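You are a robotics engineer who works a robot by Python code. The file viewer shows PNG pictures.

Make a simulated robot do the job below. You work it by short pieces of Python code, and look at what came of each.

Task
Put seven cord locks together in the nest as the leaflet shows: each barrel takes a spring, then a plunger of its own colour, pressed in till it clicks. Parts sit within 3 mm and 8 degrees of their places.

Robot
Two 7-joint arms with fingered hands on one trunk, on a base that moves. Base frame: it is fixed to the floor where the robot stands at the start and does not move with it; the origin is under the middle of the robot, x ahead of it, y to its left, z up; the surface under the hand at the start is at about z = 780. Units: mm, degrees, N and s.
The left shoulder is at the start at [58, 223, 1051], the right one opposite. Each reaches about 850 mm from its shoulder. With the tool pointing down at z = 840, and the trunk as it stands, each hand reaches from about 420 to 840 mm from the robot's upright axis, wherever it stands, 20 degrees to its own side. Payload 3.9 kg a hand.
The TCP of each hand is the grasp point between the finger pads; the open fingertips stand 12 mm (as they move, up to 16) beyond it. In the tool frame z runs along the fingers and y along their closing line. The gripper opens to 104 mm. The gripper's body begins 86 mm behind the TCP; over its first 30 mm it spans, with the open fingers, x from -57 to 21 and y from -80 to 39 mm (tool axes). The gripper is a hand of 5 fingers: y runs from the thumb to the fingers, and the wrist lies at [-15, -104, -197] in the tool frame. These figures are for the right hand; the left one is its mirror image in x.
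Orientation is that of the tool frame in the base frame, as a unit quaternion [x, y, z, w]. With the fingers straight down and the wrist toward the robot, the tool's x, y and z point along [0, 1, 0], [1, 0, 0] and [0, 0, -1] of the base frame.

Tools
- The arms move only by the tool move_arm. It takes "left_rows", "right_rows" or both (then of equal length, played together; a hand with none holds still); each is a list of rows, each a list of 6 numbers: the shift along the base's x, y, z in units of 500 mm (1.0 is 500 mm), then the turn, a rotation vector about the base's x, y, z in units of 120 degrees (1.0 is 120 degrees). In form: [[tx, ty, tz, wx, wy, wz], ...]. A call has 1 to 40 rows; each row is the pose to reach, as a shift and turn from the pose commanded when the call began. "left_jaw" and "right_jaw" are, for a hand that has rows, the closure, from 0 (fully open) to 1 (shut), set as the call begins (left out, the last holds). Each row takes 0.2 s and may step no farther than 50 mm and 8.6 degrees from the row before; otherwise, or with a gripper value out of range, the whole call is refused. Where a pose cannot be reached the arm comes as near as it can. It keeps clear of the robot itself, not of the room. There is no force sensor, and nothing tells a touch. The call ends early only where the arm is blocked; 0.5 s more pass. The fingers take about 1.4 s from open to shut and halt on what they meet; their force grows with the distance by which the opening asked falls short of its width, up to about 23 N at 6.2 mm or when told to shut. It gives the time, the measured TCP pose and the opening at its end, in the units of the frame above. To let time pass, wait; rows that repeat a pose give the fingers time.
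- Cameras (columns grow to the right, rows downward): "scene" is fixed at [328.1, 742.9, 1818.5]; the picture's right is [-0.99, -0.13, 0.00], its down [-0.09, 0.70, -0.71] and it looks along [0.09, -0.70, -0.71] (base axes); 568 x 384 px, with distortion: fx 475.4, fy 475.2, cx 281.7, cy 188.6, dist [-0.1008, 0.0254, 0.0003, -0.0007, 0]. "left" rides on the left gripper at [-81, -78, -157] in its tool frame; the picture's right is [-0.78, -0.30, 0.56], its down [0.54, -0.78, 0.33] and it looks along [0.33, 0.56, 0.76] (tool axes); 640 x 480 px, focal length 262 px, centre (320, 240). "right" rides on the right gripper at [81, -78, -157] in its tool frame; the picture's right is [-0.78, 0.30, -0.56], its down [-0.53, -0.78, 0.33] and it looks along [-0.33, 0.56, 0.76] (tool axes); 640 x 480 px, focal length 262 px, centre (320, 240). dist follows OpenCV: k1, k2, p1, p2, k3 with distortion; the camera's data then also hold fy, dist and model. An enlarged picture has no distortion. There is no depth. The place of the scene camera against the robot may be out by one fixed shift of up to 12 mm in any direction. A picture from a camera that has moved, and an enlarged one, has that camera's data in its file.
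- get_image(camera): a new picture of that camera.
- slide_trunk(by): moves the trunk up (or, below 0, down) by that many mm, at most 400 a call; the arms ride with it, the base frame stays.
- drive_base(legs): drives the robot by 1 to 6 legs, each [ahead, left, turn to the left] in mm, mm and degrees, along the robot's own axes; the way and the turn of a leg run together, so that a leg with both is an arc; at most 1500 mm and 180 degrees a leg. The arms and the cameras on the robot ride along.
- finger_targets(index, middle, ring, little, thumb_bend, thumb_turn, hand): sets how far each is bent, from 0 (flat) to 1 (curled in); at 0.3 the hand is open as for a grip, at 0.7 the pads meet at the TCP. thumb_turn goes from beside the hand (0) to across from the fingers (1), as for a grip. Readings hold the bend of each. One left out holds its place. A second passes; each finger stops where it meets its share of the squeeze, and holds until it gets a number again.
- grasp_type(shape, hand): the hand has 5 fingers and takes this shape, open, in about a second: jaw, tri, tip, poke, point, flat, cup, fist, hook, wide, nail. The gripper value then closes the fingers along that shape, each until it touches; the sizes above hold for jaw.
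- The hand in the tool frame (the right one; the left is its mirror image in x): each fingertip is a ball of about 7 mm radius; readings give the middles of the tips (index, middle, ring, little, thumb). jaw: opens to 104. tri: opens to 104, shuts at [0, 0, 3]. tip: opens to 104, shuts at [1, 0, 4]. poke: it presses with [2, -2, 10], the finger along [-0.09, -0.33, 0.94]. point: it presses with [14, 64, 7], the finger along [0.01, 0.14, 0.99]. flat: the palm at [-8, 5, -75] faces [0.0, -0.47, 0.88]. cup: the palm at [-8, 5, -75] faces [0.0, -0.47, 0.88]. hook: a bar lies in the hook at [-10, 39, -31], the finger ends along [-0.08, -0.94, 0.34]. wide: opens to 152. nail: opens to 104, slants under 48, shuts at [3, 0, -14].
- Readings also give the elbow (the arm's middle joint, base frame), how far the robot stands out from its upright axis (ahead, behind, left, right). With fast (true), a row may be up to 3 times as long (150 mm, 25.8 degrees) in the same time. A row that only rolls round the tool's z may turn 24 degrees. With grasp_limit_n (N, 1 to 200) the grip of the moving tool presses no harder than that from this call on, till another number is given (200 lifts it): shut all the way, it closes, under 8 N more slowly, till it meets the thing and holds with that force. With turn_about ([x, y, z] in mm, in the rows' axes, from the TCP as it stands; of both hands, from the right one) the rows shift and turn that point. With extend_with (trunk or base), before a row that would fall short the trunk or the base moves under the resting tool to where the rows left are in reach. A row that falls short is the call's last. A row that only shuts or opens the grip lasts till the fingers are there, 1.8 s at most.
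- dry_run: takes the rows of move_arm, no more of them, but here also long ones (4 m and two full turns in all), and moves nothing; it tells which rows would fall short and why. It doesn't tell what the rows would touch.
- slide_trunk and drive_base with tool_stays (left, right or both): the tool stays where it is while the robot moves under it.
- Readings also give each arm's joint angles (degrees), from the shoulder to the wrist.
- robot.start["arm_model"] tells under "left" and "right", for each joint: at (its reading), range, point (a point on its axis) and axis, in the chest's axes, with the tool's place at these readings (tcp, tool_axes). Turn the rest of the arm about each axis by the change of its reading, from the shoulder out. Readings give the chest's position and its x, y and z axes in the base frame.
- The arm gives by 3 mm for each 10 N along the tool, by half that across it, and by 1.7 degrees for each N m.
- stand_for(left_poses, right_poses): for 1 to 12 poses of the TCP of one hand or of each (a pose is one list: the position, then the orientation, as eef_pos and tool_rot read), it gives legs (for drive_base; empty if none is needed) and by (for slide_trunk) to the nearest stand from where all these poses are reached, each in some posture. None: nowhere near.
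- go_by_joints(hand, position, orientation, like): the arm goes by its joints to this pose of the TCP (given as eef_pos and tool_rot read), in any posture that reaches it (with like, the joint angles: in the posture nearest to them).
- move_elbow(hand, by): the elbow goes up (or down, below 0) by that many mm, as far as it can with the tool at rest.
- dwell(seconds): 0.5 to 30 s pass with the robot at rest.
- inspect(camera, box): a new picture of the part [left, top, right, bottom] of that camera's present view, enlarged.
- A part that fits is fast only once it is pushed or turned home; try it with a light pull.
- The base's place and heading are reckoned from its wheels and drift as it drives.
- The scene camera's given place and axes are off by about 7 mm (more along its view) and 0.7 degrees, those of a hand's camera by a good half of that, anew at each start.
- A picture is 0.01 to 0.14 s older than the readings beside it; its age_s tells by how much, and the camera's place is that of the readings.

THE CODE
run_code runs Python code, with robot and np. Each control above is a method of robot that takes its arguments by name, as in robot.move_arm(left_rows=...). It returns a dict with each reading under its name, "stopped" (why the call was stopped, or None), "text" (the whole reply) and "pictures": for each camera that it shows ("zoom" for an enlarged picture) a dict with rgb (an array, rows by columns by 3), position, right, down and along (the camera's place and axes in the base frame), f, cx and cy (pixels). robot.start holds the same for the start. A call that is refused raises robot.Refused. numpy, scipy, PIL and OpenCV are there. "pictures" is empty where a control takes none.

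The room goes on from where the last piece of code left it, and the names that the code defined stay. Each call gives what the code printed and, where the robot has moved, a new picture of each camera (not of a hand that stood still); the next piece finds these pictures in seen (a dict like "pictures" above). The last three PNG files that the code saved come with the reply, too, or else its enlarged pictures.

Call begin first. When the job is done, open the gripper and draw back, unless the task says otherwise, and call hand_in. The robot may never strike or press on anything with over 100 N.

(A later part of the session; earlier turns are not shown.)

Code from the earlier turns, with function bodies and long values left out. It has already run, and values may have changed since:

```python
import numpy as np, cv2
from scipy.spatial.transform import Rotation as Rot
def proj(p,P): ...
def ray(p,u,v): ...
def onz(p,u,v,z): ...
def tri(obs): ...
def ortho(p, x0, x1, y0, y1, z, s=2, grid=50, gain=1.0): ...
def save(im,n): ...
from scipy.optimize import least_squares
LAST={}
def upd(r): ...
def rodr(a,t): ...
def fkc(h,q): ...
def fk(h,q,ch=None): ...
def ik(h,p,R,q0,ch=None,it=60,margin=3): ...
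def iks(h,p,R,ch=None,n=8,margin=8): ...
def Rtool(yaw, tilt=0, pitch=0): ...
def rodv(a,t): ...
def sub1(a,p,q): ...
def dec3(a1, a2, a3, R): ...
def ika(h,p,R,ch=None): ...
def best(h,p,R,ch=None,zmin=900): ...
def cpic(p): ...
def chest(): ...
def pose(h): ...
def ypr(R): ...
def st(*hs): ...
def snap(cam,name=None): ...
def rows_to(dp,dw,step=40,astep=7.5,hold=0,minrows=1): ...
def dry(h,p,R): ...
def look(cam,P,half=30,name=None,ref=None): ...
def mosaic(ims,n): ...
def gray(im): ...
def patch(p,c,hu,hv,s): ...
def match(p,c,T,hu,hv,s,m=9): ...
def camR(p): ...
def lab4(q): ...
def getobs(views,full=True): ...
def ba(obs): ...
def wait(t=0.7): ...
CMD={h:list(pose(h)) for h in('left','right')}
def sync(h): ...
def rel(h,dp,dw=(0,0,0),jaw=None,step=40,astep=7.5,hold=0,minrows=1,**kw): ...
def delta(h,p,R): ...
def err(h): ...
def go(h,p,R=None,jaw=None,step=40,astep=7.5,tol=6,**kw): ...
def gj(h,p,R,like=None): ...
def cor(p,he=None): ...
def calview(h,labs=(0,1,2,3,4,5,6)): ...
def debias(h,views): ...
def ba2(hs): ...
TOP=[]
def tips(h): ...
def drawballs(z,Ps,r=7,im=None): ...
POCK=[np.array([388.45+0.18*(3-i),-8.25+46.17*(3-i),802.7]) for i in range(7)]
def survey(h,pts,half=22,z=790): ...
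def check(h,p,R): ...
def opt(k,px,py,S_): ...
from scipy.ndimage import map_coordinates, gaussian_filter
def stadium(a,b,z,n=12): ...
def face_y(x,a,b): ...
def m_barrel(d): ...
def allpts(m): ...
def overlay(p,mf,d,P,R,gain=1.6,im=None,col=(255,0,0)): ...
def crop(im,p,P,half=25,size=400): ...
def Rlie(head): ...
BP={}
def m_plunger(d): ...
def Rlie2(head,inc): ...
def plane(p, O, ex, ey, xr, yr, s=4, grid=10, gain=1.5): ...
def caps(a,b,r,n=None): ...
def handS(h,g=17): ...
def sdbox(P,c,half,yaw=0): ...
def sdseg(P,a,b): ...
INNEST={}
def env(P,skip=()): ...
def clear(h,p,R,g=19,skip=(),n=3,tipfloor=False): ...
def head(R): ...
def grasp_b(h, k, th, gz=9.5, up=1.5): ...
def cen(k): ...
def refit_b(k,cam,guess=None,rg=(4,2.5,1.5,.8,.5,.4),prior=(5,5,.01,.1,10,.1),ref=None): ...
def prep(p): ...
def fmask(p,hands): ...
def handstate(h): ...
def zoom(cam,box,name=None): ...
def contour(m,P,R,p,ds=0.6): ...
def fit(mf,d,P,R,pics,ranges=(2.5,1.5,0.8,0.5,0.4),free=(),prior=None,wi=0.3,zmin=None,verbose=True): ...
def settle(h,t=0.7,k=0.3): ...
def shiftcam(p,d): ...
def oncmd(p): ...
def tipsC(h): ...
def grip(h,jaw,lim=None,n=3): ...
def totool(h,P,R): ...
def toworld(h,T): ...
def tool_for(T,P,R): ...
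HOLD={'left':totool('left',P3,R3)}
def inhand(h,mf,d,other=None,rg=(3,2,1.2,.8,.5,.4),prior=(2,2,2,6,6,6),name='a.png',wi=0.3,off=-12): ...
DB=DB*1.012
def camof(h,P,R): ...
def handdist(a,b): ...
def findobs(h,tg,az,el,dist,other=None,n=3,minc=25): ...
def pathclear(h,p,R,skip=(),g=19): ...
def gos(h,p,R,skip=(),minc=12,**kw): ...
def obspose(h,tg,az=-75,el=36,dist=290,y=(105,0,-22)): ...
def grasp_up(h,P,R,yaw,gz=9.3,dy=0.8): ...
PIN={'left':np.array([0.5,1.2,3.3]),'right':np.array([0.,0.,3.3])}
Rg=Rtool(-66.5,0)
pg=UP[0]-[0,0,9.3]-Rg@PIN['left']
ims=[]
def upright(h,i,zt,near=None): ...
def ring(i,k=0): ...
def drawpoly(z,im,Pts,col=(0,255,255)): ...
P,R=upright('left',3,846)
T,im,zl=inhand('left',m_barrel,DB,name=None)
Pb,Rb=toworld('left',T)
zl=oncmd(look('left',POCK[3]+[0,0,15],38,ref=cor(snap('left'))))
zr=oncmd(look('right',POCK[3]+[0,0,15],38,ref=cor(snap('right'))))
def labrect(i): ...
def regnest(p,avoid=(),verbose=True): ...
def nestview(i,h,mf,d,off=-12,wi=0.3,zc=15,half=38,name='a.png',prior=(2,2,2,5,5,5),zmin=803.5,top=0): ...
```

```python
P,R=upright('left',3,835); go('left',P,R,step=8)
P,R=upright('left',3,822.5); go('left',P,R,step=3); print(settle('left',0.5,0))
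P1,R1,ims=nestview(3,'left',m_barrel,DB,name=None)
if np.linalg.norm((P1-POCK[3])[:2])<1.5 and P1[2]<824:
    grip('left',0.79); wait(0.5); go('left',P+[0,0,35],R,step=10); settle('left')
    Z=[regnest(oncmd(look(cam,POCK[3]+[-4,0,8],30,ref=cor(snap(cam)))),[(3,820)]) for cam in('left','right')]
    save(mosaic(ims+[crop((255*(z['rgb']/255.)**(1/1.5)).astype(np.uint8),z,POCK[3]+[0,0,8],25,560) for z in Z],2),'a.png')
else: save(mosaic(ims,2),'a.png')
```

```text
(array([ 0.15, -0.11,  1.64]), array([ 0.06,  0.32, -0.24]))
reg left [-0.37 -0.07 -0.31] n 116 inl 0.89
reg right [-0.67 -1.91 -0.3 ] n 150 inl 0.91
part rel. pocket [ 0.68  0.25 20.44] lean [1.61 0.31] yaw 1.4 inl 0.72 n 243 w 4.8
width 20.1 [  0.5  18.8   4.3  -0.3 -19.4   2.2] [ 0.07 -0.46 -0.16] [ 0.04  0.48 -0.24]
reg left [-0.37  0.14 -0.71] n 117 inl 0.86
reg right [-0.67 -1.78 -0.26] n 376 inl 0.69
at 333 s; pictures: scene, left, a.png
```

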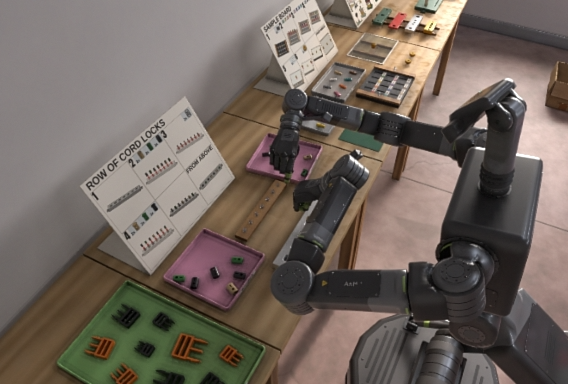

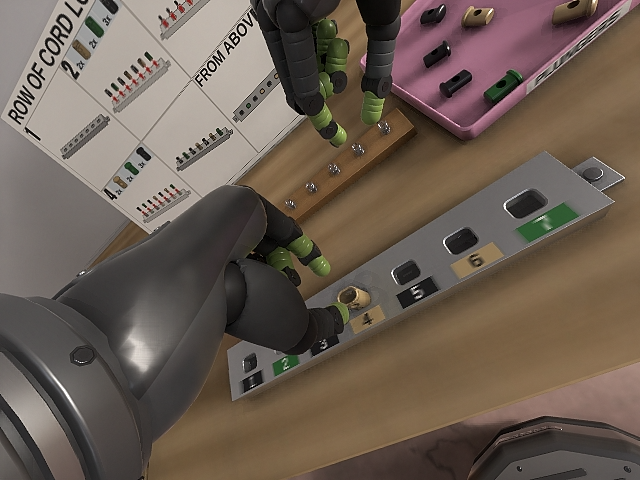

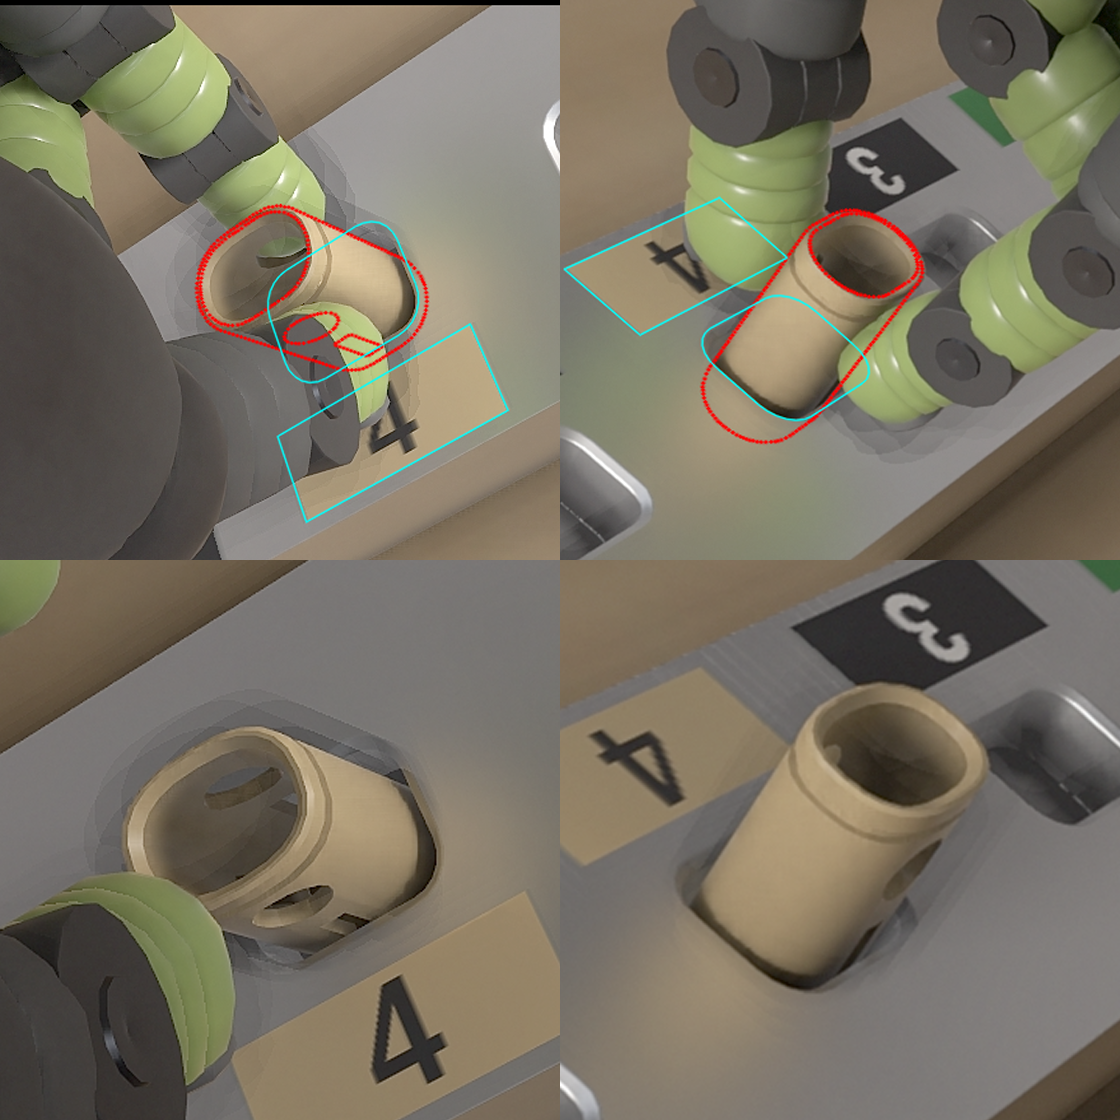

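```python
Ru=Rot.from_euler('z',90.2,degrees=True).as_matrix()
P1,R1,_,q=fit(m_barrel,DB,np.r_[POCK[3][:2],822],Ru,Z,prior=[2,2,3,5,5,5],zmin=803.5); print(P1-POCK[3],np.degrees(R1[:2,2]))
INNEST[3]=P1[2]
ims=[crop(overlay(z,m_barrel,DB,P1,R1),z,POCK[3]+[0,0,8],25,500) for z in Z]
ref=cor(snap('left'))
for i in(5,6):
    z=regnest(oncmd(look('left',POCK[i]+[-8,0,0],25,ref=ref))); im=(255*(z['rgb']/255.)**(1/2.2)).astype(np.uint8).copy()
    drawpoly(z,im,ring(i)); 
    if i==5:
        for dz in(8,12,16): drawpoly(z,im,ring(i,1)+[0,0,1.2-dz],(255,0,0))
    ims.append(crop(im,z,POCK[i],20,500))
save(mosaic(ims,2),'a.png')
z=TOP[6]; print(z['position']); save(mosaic([ortho(TOP[i],375,402,POCK[i][1]-16,POCK[i][1]+16,802.7,s=14,grid=5,gain=2.2) for i in(0,5,6)],3),'b.png')
```

```text
fit n=345 inl=0.65 sd [0.04 0.07 0.07 0.26 0.36 0.59]
[-0.21 -0.22 20.36] [-0.24 -1.82]
reg left [-0.46  0.32 -0.86] n 117 inl 0.88
reg left [-0.9   0.46  0.29] n 122 inl 0.98
[ 364.35   37.18 1094.75]
at 333 s; pictures: a.png, b.png
```

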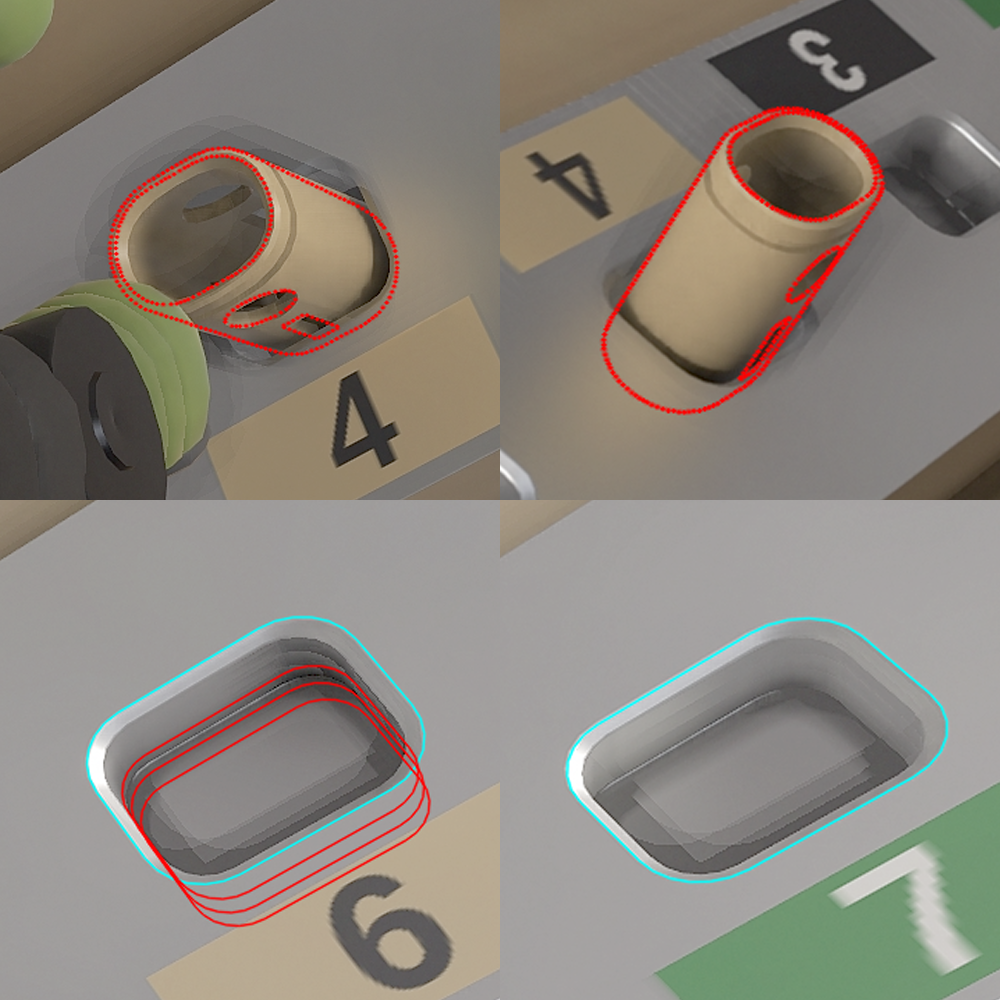

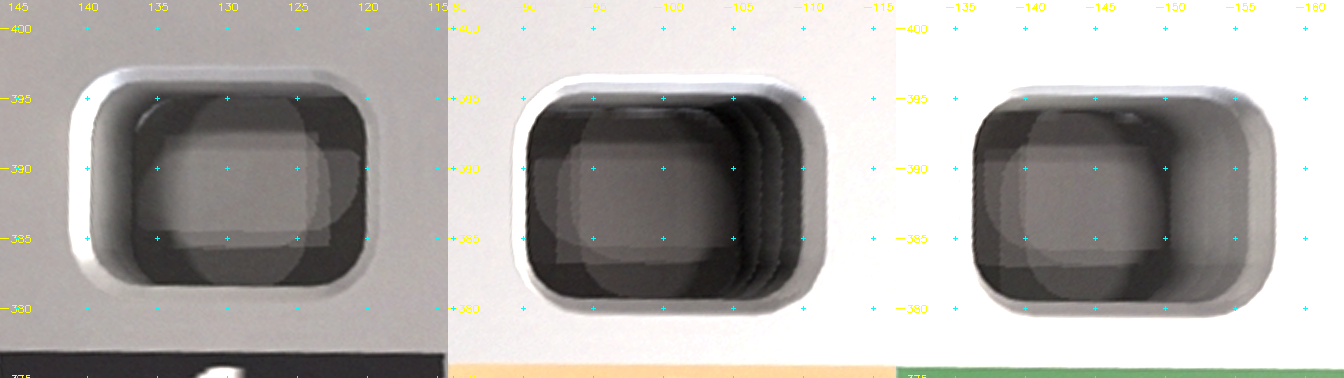

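```python
ZB=792.3
def cen(k): return BP[k][0]-BP[k][1][:,2]*15
def relook_b(k,h,rg=(4,2.5,1.5,.8,.5,.4),guess=None):
    P,R=guess or BP[k]; P=np.r_[P[:2],ZB]; R=Rlie(head(R)); c=P-R[:,2]*15
    z=oncmd(look(h,c,24,ref=cor(snap(h)))); P1,R1,_,q=fit(m_barrel,DB,P,R,[z],prior=(5,5,.01,.1,10,.1),ranges=rg,verbose=False)
    print(k,P1,round(head(R1),1),'moved',(P1-P)[:2],'inl %.2f n %d'%(q,fit.n)); BP[k]=(P1,Rlie(head(R1)))
    return crop(overlay(z,m_barrel,DB,P1,R1),z,c,26,520),q
def side_b(h,k,yaw_near,tilt=0,gz=12,up=1.5):
    p,R=BP[k]; a=head(R)+90; a=yaw_near+((a-yaw_near+90)%180-90); Rt=Rtool(a,tilt)
    return p-R[:,2]*gz+[0,0,up]-Rt@PIN[h],Rt
gos('left',[420,60,890],Rtool(-20,0),jaw=0.72)
pg,Rg=side_b('left','g2',-68); print(pg,ypr(Rg),clear('left',pg,Rg,21.5,['g2']))
gos('left',pg+[0,0,25],Rg); settle('left'); im,q=relook_b('g2','left'); save(im,'a.png')
```

```text
[504.64 187.09 798.5 ] [-68.17  -0.     0.  ] [(4.2, 'thumb', 'k3'), (6.0, 'tips', 'k3'), (12.4, 'idx', 'btray')]
g2 [494.36 183.36 792.3 ] -158.7 moved [-0.05  1.66] inl 0.74 n 247
at 337 s; pictures: scene, left, a.png
```

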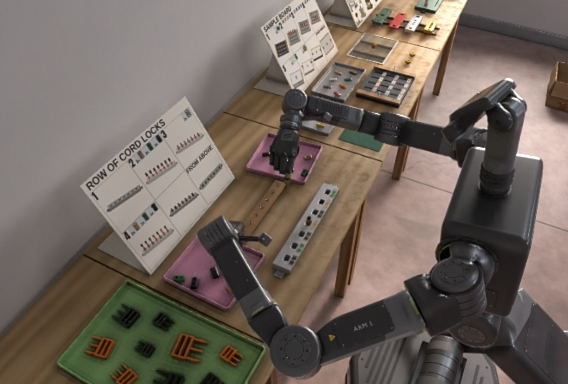

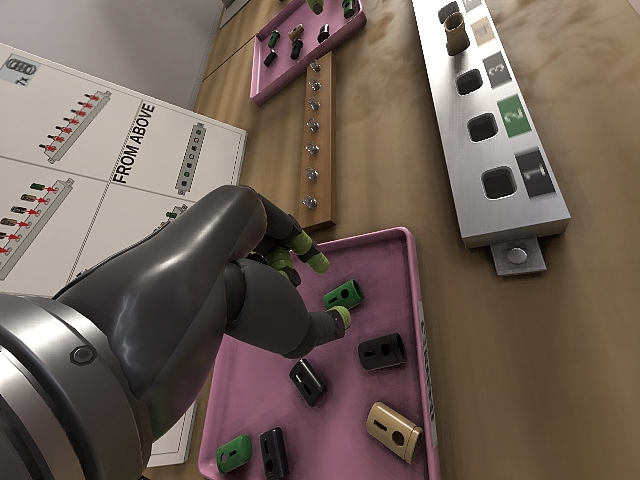

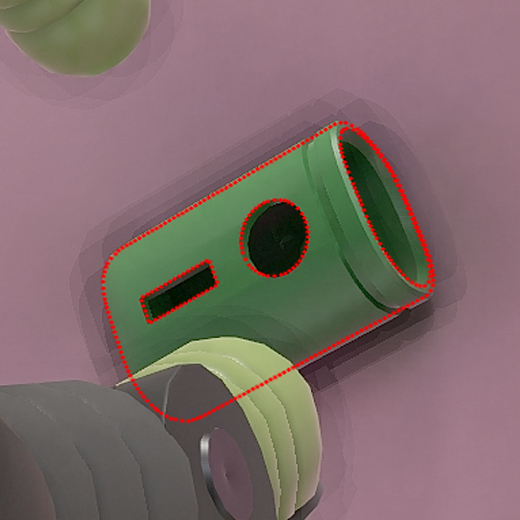

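```python
pg,Rg=side_b('left','g2',-68,up=1.2)
go('left',pg+[0,0,8],Rg,step=10); go('left',pg,Rg,step=4); print(settle('left',0.5,0))
grip('left',1-17/104,200); HOLD['left']=totool('left',*BP['g2'])
T,im,z=inhand('left',m_barrel,DB,name=None); ims=[im]
go('left',pg+[0,0,3],Rg,step=5)
for i in range(5):
    T,im,z=inhand('left',m_barrel,DB,name=None); ims.append(im); print(LAST['clock'],np.array(LAST['left_fingertips'])[[0,4]].ravel()); wait(4)
save(mosaic([cv2.resize(i,(420,420)) for i in ims],3),'a.png')
```

```text
(array([ 0.18, -0.13, -0.4 ]), array([-0.08,  0.21,  0.16]))
width 18.3 [ -1.5  12.8   2.6  -0.2 -14.6   2.6] [-0.26 -0.07  2.3 ] [-0.15  0.07  0.16]
inhand [-10.4   -0.37   5.04] d [ 1.1  -1.57  0.54] rot [ -0.48  -1.07 -23.14] inl 0.55 n 147 w 18.3
inhand [-9.95 -0.58  5.05] d [ 1.55 -1.78  0.55] rot [ -4.21  -3.55 -19.74] inl 0.54 n 161 w 19.4
342.2 [ -1.5  12.8   2.6  -0.6 -13.1   2.7]
inhand [-9.8  -0.3   5.55] d [ 1.7  -1.5   1.05] rot [ -4.36  -3.77 -20.21] inl 0.55 n 154 w 19.4
346.2 [ -1.5  12.8   2.6  -0.6 -13.1   2.7]
inhand [-9.87 -0.23  5.55] d [ 1.63 -1.43  1.05] rot [ -4.07  -3.63 -22.66] inl 0.56 n 151 w 19.4
350.2 [ -1.5  12.8   2.6  -0.6 -13.1   2.7]
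inhand [-10.42  -0.15   5.56] d [ 1.08 -1.35  1.06] rot [ -3.05  -1.97 -21.4 ] inl 0.49 n 155 w 19.4
354.2 [ -1.5  12.8   2.6  -0.6 -13.1   2.7]
inhand [-9.96 -0.05  5.63] d [ 1.54 -1.25  1.13] rot [ -3.88  -2.45 -21.97] inl 0.50 n 152 w 19.0
358.2 [ -1.5  12.8   2.6  -0.6 -13.1   2.7]
at 362 s; pictures: scene, left, a.png
```

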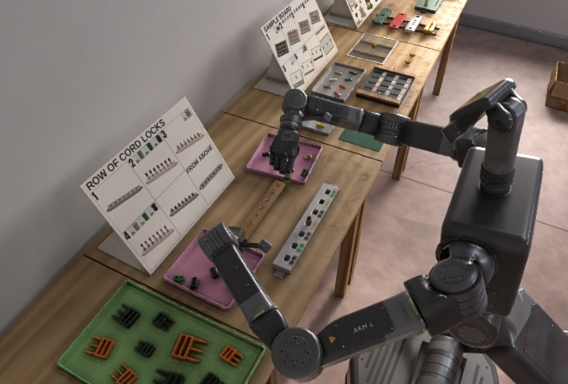

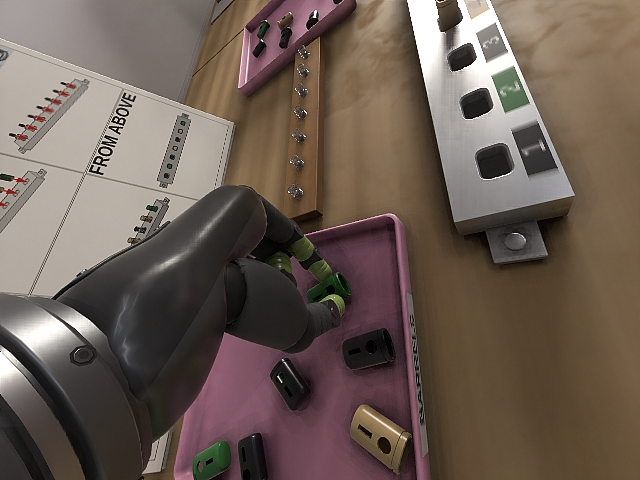

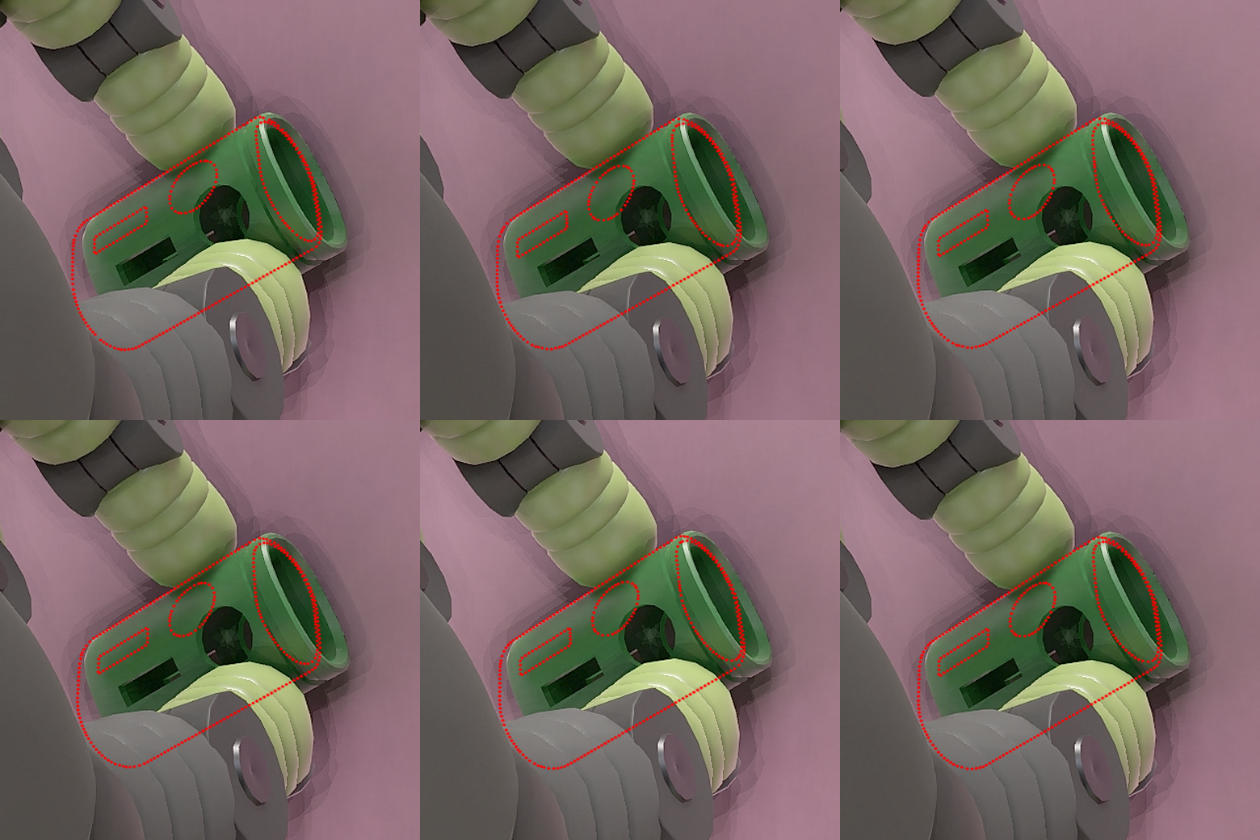

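```python
c=cen('g2')
for az,el,ds in((-150,25,300),(-130,25,300),(-150,35,320)):
    print(az,el,ds)
    for o in findobs('right',c,az,el,ds,('left',*CMD['left'])): print('  ',o)
print(err('left'))
```

```text
-150 25 300
   (24, 30, -15, -45, array([449.,  80., 844.]), 31, 224, 269, 26.6, 66)
   (24, 45, 30, -30, array([461.,  72., 876.]), 30, 223, 208, 66.9, 55)
   (21, 45, 30, -45, array([460., 101., 912.]), 30, 178, 273, 97.0, 46)
-130 25 300
   (29, 45, -30, -45, array([482.,  68., 830.]), 45, 233, 273, 28.8, 64)
   (29, 45, -15, -30, array([475.,  46., 805.]), 44, 243, 201, 25.3, 82)
   (29, 60, 15, -30, array([497.,  56., 847.]), 45, 242, 207, 40.1, 59)
-150 35 320
   (30, 60, 30, -15, array([458.,  91., 903.]), 37, 240, 223, 93.8, 46)
   (26, 60, 30, 15, array([435.,  10., 868.]), 36, 326, 99, 47.8, 94)
   (25, 45, 15, -30, array([458.,  88., 904.]), 33, 215, 254, 89.0, 52)
(array([-0.52,  0.05,  0.5 ]), array([-0.08,  0.21,  0.16]))
at 362 s; pictures: none, as the robot has not moved
```

```python
gos('right',[450,-40,900],Rtool(60,10,-30))
gos('right',[445,60,880],Rtool(45,30,-30)); settle('right')
def upview(z,P,half=25,size=600,gain=1.6,grid=0):
    d=P-z['position']; d/=np.linalg.norm(d); ex=np.cross(d,[0,0,1.]); ex/=np.linalg.norm(ex); ey=np.cross(d,ex)
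    return plane(z,P,ex,ey,(-half,half),(-half,half),s=size/2/half,grid=grid,gain=gain)
zr=oncmd(look('right',c+[0,0,8],30,ref=cor(snap('right')))); a=upview(zr,c+[0,0,8],32,600,grid=5)
go('left',pg+[0,0,15],Rg,step=4); wait(1); print(LAST['left_width'],np.array(LAST['left_fingertips'])[[0,4]].ravel())
zr=oncmd(look('right',c+[0,0,20],30,ref=cor(snap('right')))); b=upview(zr,c+[0,0,20],32,600,grid=5)
save(mosaic([a,b],2),'a.png')
```

```text
15.0 [ -0.2  14.7   4.2   0.2 -15.6   3. ]
at 368 s; pictures: scene, right, left, a.png
```

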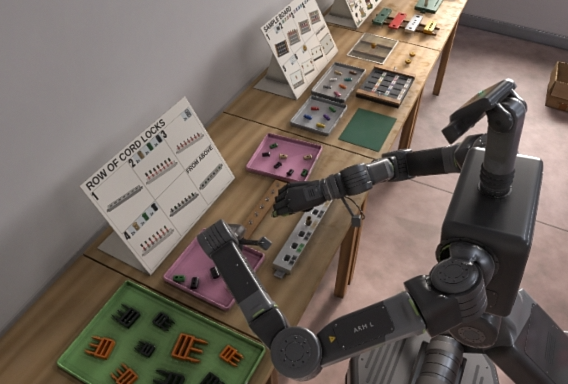

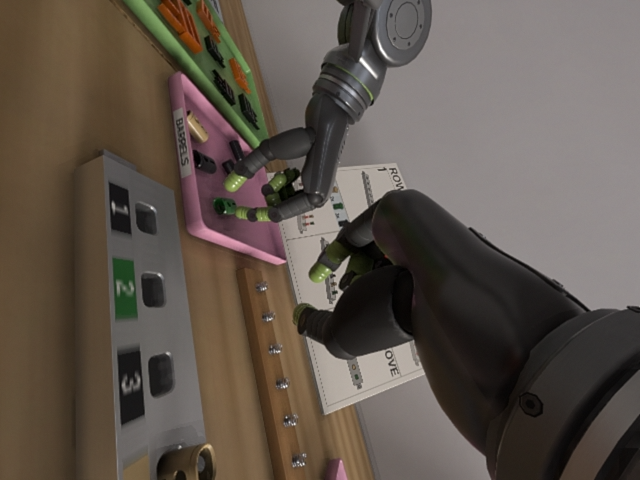

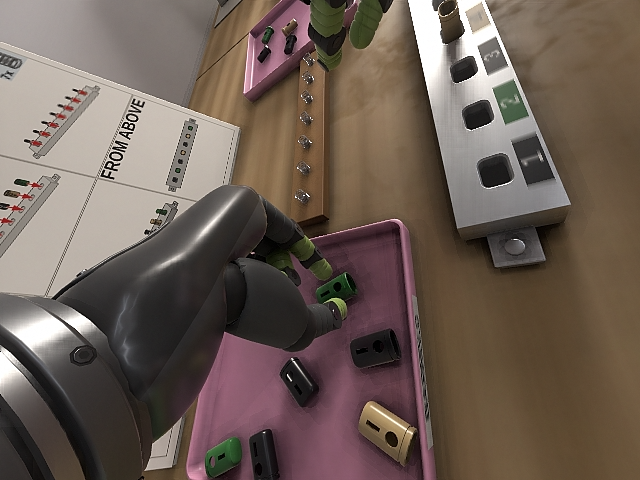

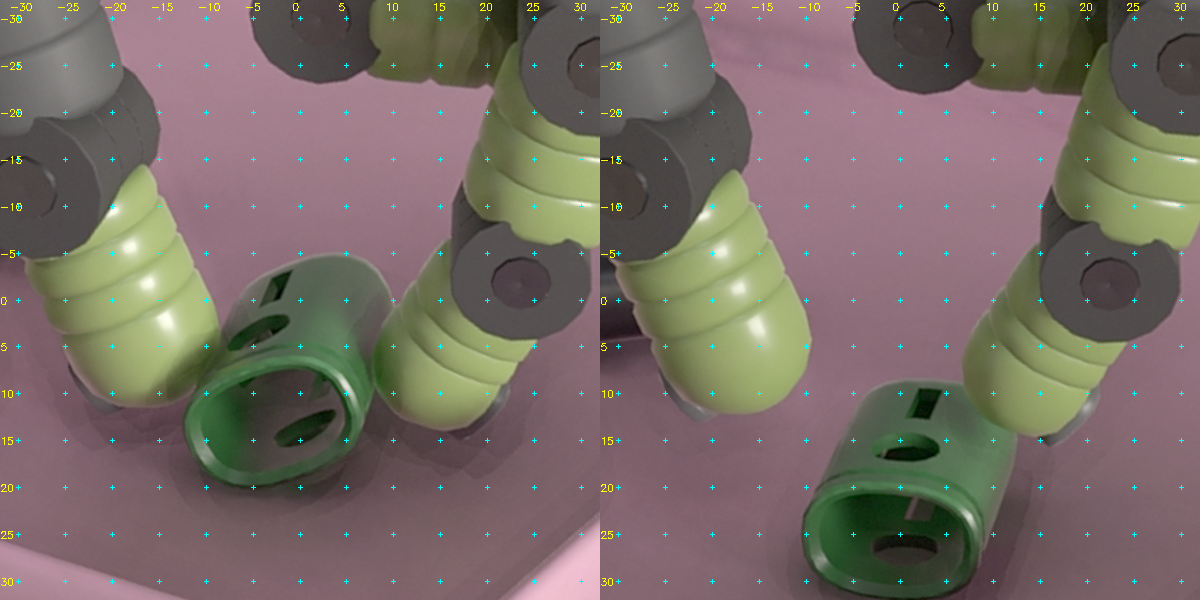

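```python
go('left',pg+[0,0,45],Rg,step=15)
r=upd(robot.grasp_type(shape='nail',hand='left'))
ims=[];ref=cor(snap('right'))
for w in(40,28,18,10):
    grip('left',1-w/104); wait(0.5); P,R=CMD['left']
    zr=oncmd(look('right',P+[0,0,5],40,ref=ref)); ims.append(plane(zr,P,R[:,1],R[:,2],(-50,50),(-50,20),s=6,grid=10))
print(R.T@(zr['position']-P))
save(mosaic(ims,2),'a.png')
```

```text
width 40.3 [ -1.5  27.5 -13.9  -0.9 -28.2 -15.9] [-0.73 -0.24  1.2 ] [-0.08  0.21  0.16]
width 28.3 [ -1.6  20.6 -13.8  -2.2 -21.8 -15.2] [-0.73 -0.24  1.2 ] [-0.08  0.21  0.16]
width 17.6 [ -2.9  16.  -13.3  -2.  -17.5 -15.1] [-0.73 -0.24  1.2 ] [-0.08  0.21  0.16]
width 9.9 [ -2.4  13.1 -13.1  -3.1 -12.3 -14.2] [-0.73 -0.24  1.2 ] [-0.08  0.21  0.16]
[-279.82   48.8   -85.26]
at 378 s; pictures: scene, left, a.png
```

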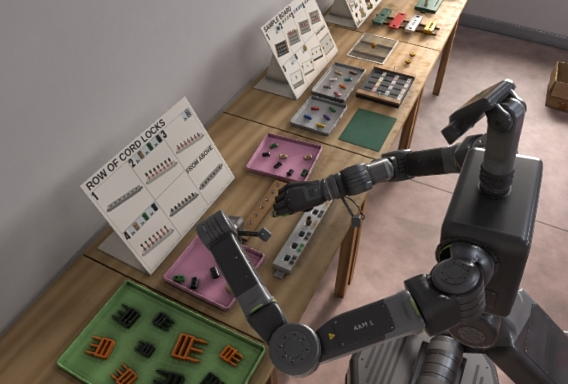

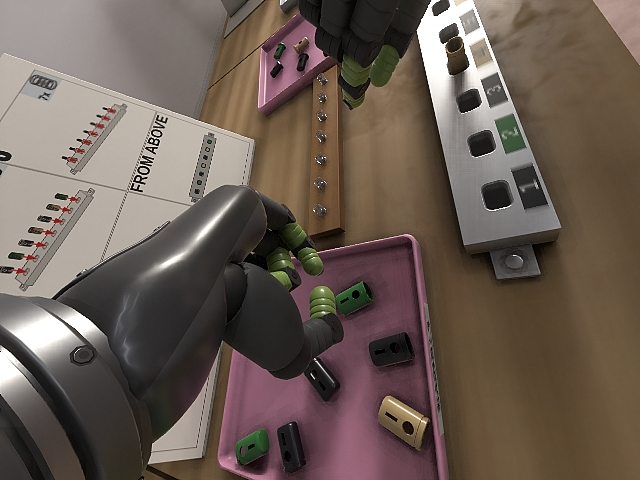

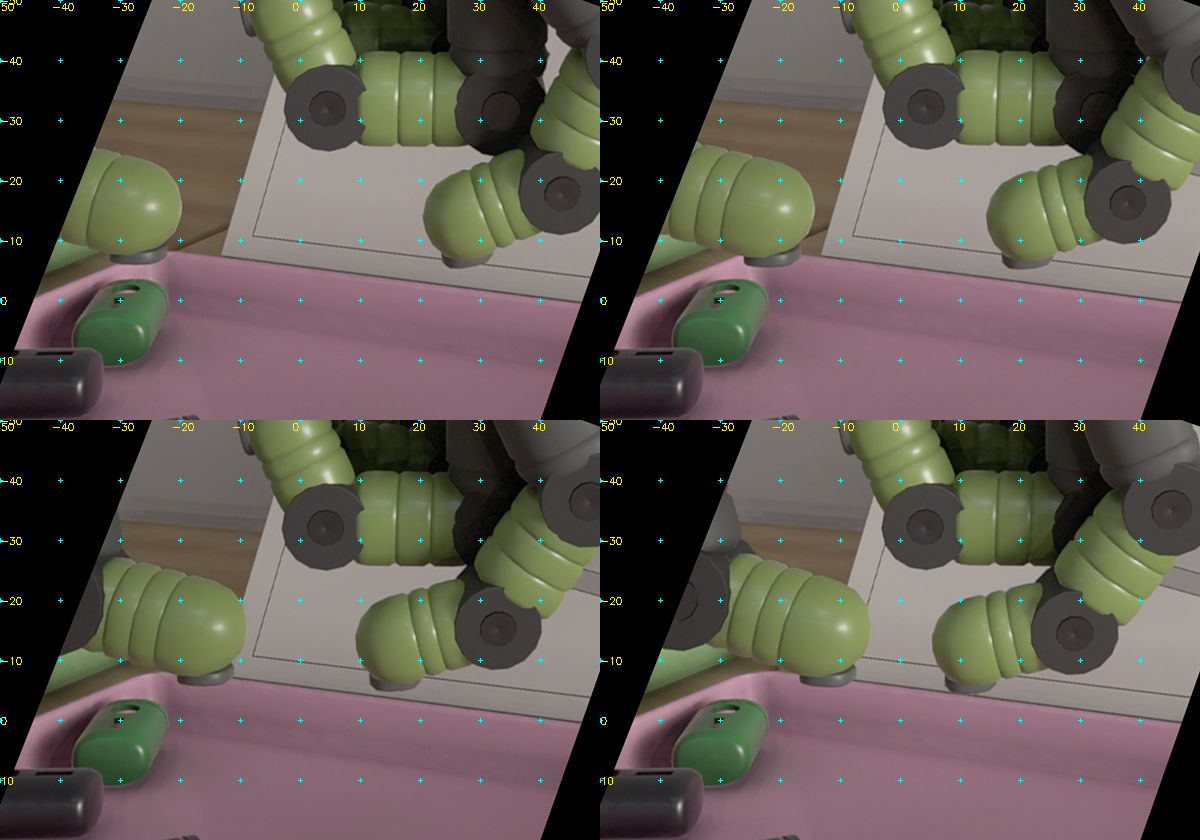

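```python
r=upd(robot.grasp_type(shape='tip',hand='left')); grip('left',0.72)
go('left',pg+[0,0,22],Rg); settle('left'); im,q=relook_b('g2','left')
pg,Rg=side_b('left','g2',-68,up=0)
ref=None;rr=cor(snap('right'));ims=[im]
for up in(6,3,2,1,0,-1,-2):
    go('left',pg+[0,0,up],Rg,step=4); wait(0.5); ref=cor(snap('left'))
    z=oncmd(look('left',cen('g2'),24,ref=ref)); P1,R1,_,q=fit(m_barrel,DB,*BP['g2'],[z],prior=(5,5,.01,.1,10,.1),ranges=(2,1,.6,.4),verbose=False)
    print(up,P1-BP['g2'][0],round(q,2),err('left')[0],np.array(LAST['left_fingertips'])[[0,4]].ravel())
    if up in(3,0,-2): zr=oncmd(look('right',cen('g2')+[0,0,5],30,ref=rr)); ims.append(upview(zr,cen('g2')+[0,0,5],32,520,grid=5))
go('left',pg+[0,0,3],Rg,step=4)
save(mosaic(ims,2),'a.png')
```

```text
width 28.0 [  0.2  20.9   4.   -0.2 -22.9   3.1] [-0.73 -0.24  1.2 ] [-0.08  0.21  0.16]
g2 [494.1  181.76 792.3 ] -159.6 moved [-0.26 -1.6 ] inl 0.77 n 258
6 [-0.59  0.03  0.  ] 0.65 [-0.18  0.48 -0.4 ] [  0.2  20.9   4.   -0.2 -22.9   3.1]
3 [-0.11  0.5   0.  ] 0.63 [-0.57 -0.82 -1.5 ] [  0.2  20.9   4.   -0.2 -22.9   3.1]
2 [-0.5   0.32  0.  ] 0.66 [-0.29 -0.41  1.1 ] [  0.2  20.9   4.   -0.2 -22.9   3.1]
1 [-0.74  0.72  0.  ] 0.63 [-0.45 -0.57  0.1 ] [  0.2  20.9   4.   -0.2 -22.9   3.1]
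0 [-1.29  0.67  0.  ] 0.68 [-0.39 -0.12  1.  ] [  0.2  20.9   4.   -0.2 -22.9   3.1]
-1 [-1.35  1.33  0.  ] 0.73 [-0.77 -0.57  1.7 ] [  0.2  20.9   4.   -0.2 -22.9   3.1]
-2 [-1.56  0.83  0.  ] 0.81 [-0.76  0.6   0.8 ] [ -0.9  17.8   2.8   0.  -18.6   2.9]
at 392 s; pictures: scene, left, a.png
```

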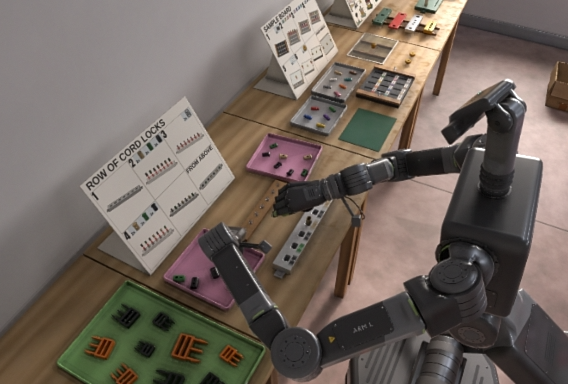

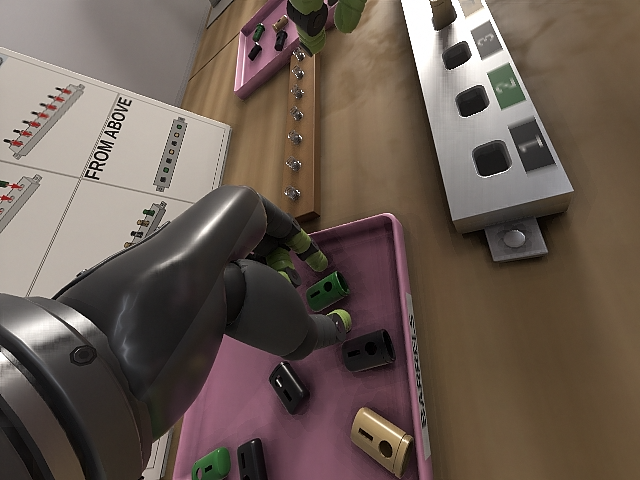

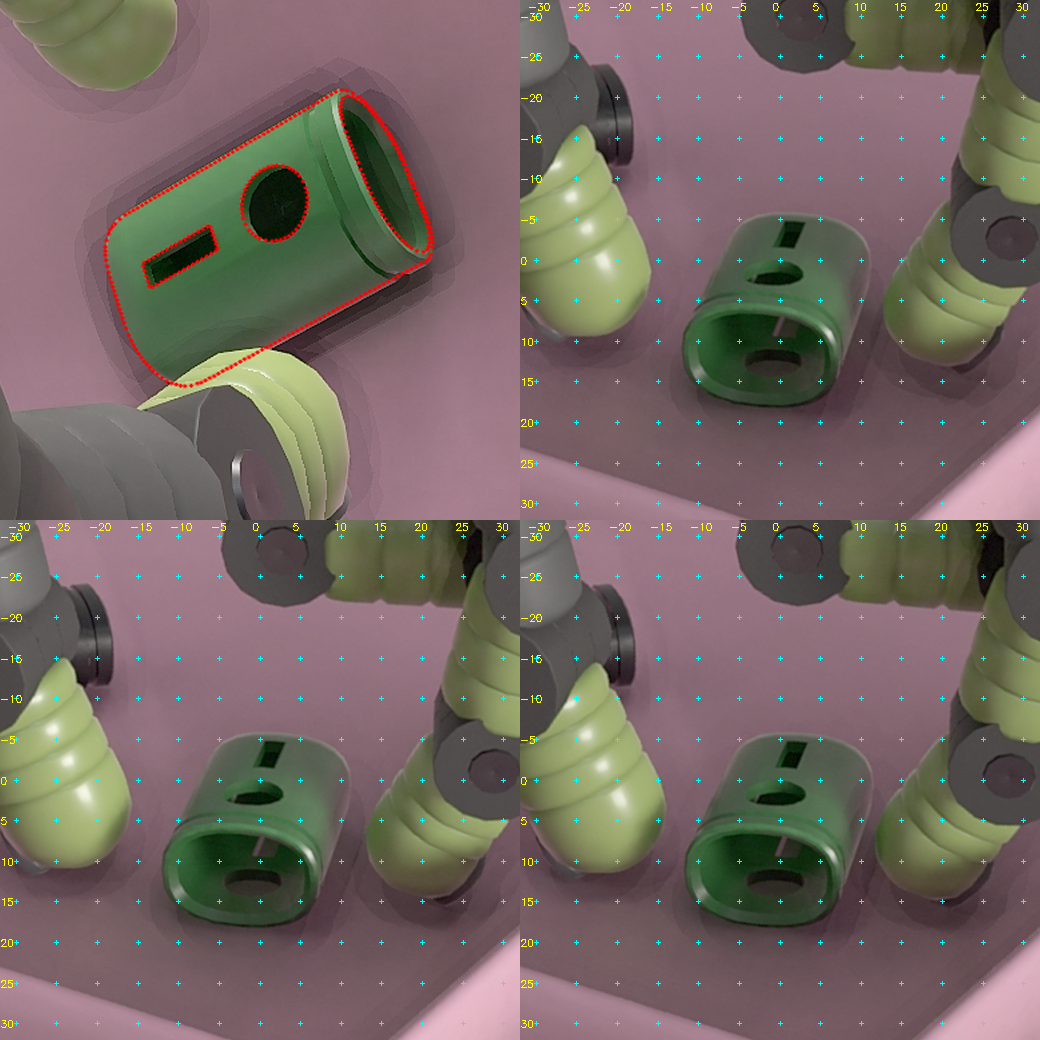

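```python
def trial(k,pitch,up,lim,n=4,dt=4,gz=12,tilt=0,yaw=-68):
    pg,Rg=side_b('left',k,yaw,tilt=tilt,gz=gz,up=up); c=pg+Rg@PIN['left']; Rg=Rg@Rot.from_euler('x',pitch,degrees=True).as_matrix(); pg=c-Rg@PIN['left']
    go('left',pg+[0,0,3],Rg,step=4); go('left',pg,Rg,step=3); wait(0.5)
    grip('left',1.0,lim); HOLD['left']=totool('left',*BP[k]); ims=[]
    def v():
        zr=oncmd(look('right',cen(k)+[0,0,5],30,ref=rr)); ims.append(upview(zr,cen(k)+[0,0,5],26,400,grid=0)); print(LAST['clock'],LAST['left_width'],np.array(LAST['left_fingertips'])[[0,4]].ravel())
    v(); go('left',pg+[0,0,4],Rg,step=2); wait(0.5); v()
    for i in range(n): wait(dt); v()
    save(mosaic(ims,3),'a.png'); return pg,Rg
print(Rtool(0,0,5)[:,1])
pg,Rg=trial('g2',-4,2.2,4,dt=6)
```

```text
[ 1.    0.   -0.09]
width 14.1 [ -0.7  11.6   3.7   0.8 -18.1   2.7] [-0.25 -0.21  0.89] [-0.24 -0.05  0.1 ]
395.6 14.1 [ -0.7  11.6   3.7   0.8 -18.1   2.7]
397.0 13.9 [ -0.7  11.6   3.7   0.8 -18.1   2.7]
403.0 13.5 [ -0.7  11.6   3.7   0.  -16.4   3.8]
409.0 14.0 [ -0.7  11.6   3.7   0.  -18.7   2.9]
415.0 15.2 [ -0.7  11.6   3.7   0.8 -18.5   3. ]
421.0 13.7 [ -0.7  11.6   3.7  -0.6 -18.4   2.3]
at 421 s; pictures: scene, left, a.png
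```

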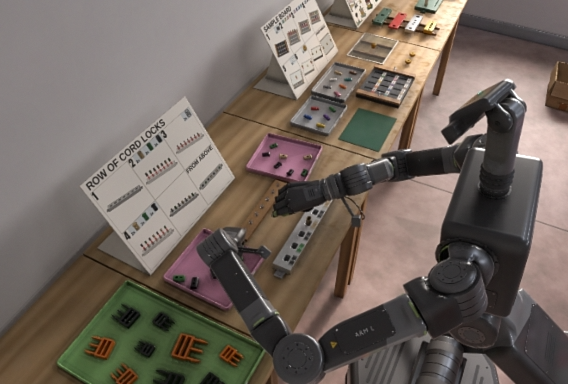

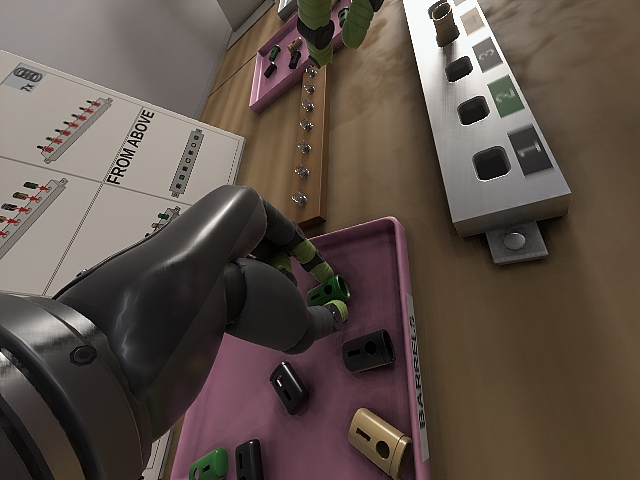

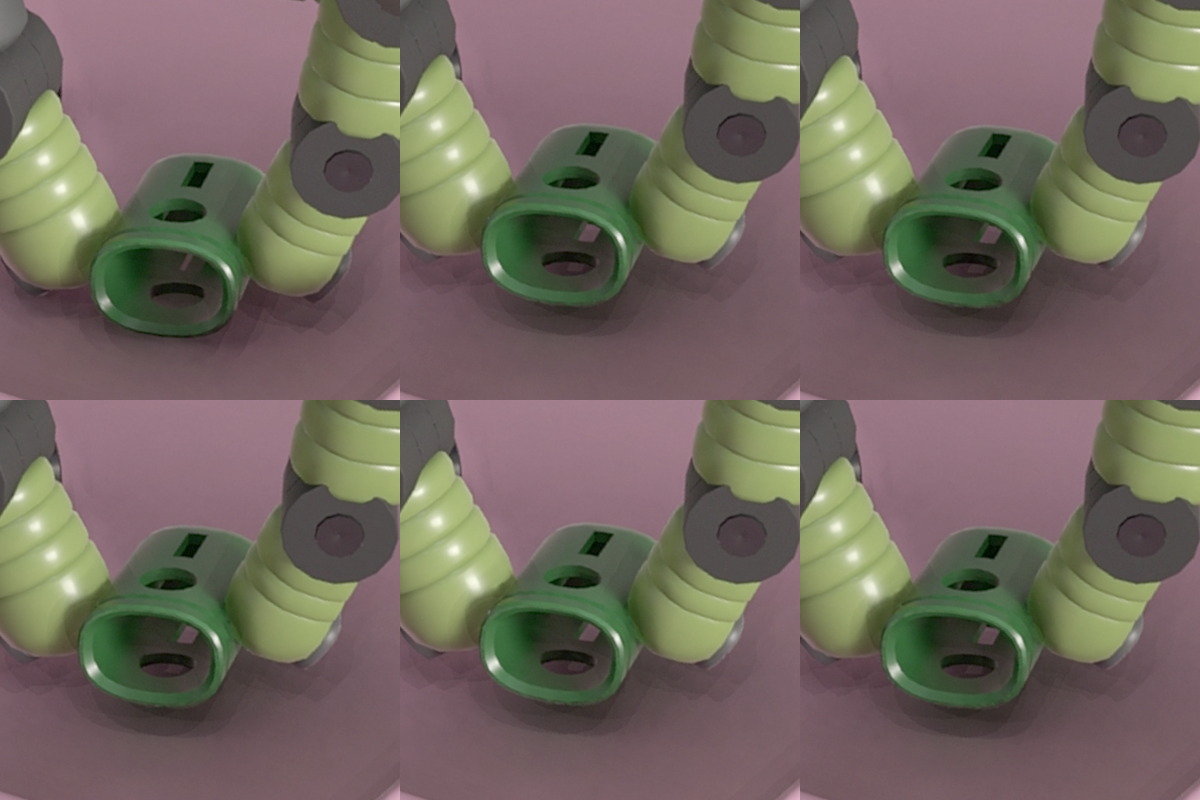

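```python
gos('right',[440,-60,900],Rtool(60,10,-30))
T,im,z=inhand('left',m_barrel,DB,name=None,prior=(3,3,3,8,8,8),rg=(4,3,2,1.2,.8,.5,.4)); ims=[im]; HOLD['left']=T
go('left',pg+[0,0,22],Rg,step=8)
T,im,z=inhand('left',m_barrel,DB,name=None); ims.append(im)
P,R=tool_for(HOLD['left'],np.array([560,195,ZB+22]),Rlie(185)*( [-1,-1,1] if toworld('left',T)[1][2,1]<0 else 1)); print(P,ypr(R))
go('left',P,R,step=20); T,im,z=inhand('left',m_barrel,DB,name=None); ims.append(im)
go('left',P,Rot.from_euler('z',40,degrees=True).as_matrix()@R); go('left',P,R); T,im,z=inhand('left',m_barrel,DB,name=None); ims.append(im)
save(mosaic(ims,2),'a.png')
```

```text
inhand [-8.5  -0.67 10.48] d [ 3.   -1.72  4.98] rot [ 4.17 -0.55  0.95] inl 0.68 n 195 w 13.7
inhand [-8.16 -0.51 11.25] d [0.34 0.16 0.77] rot [ 0.14 -0.35 -0.61] inl 0.72 n 195 w 13.7
[569.21 195.78 824.15] [-84.41   4.16  -3.03]
inhand [-10.13  -2.05   7.93] d [-1.63 -1.38 -2.55] rot [-5.75 -3.06 -0.85] inl 0.82 n 204 w 13.7
inhand [-9.97 -2.02  8.05] d [-1.47 -1.35 -2.43] rot [-5.89 -2.99 -1.32] inl 0.83 n 201 w 13.7
at 429 s; pictures: scene, right, left, a.png
```

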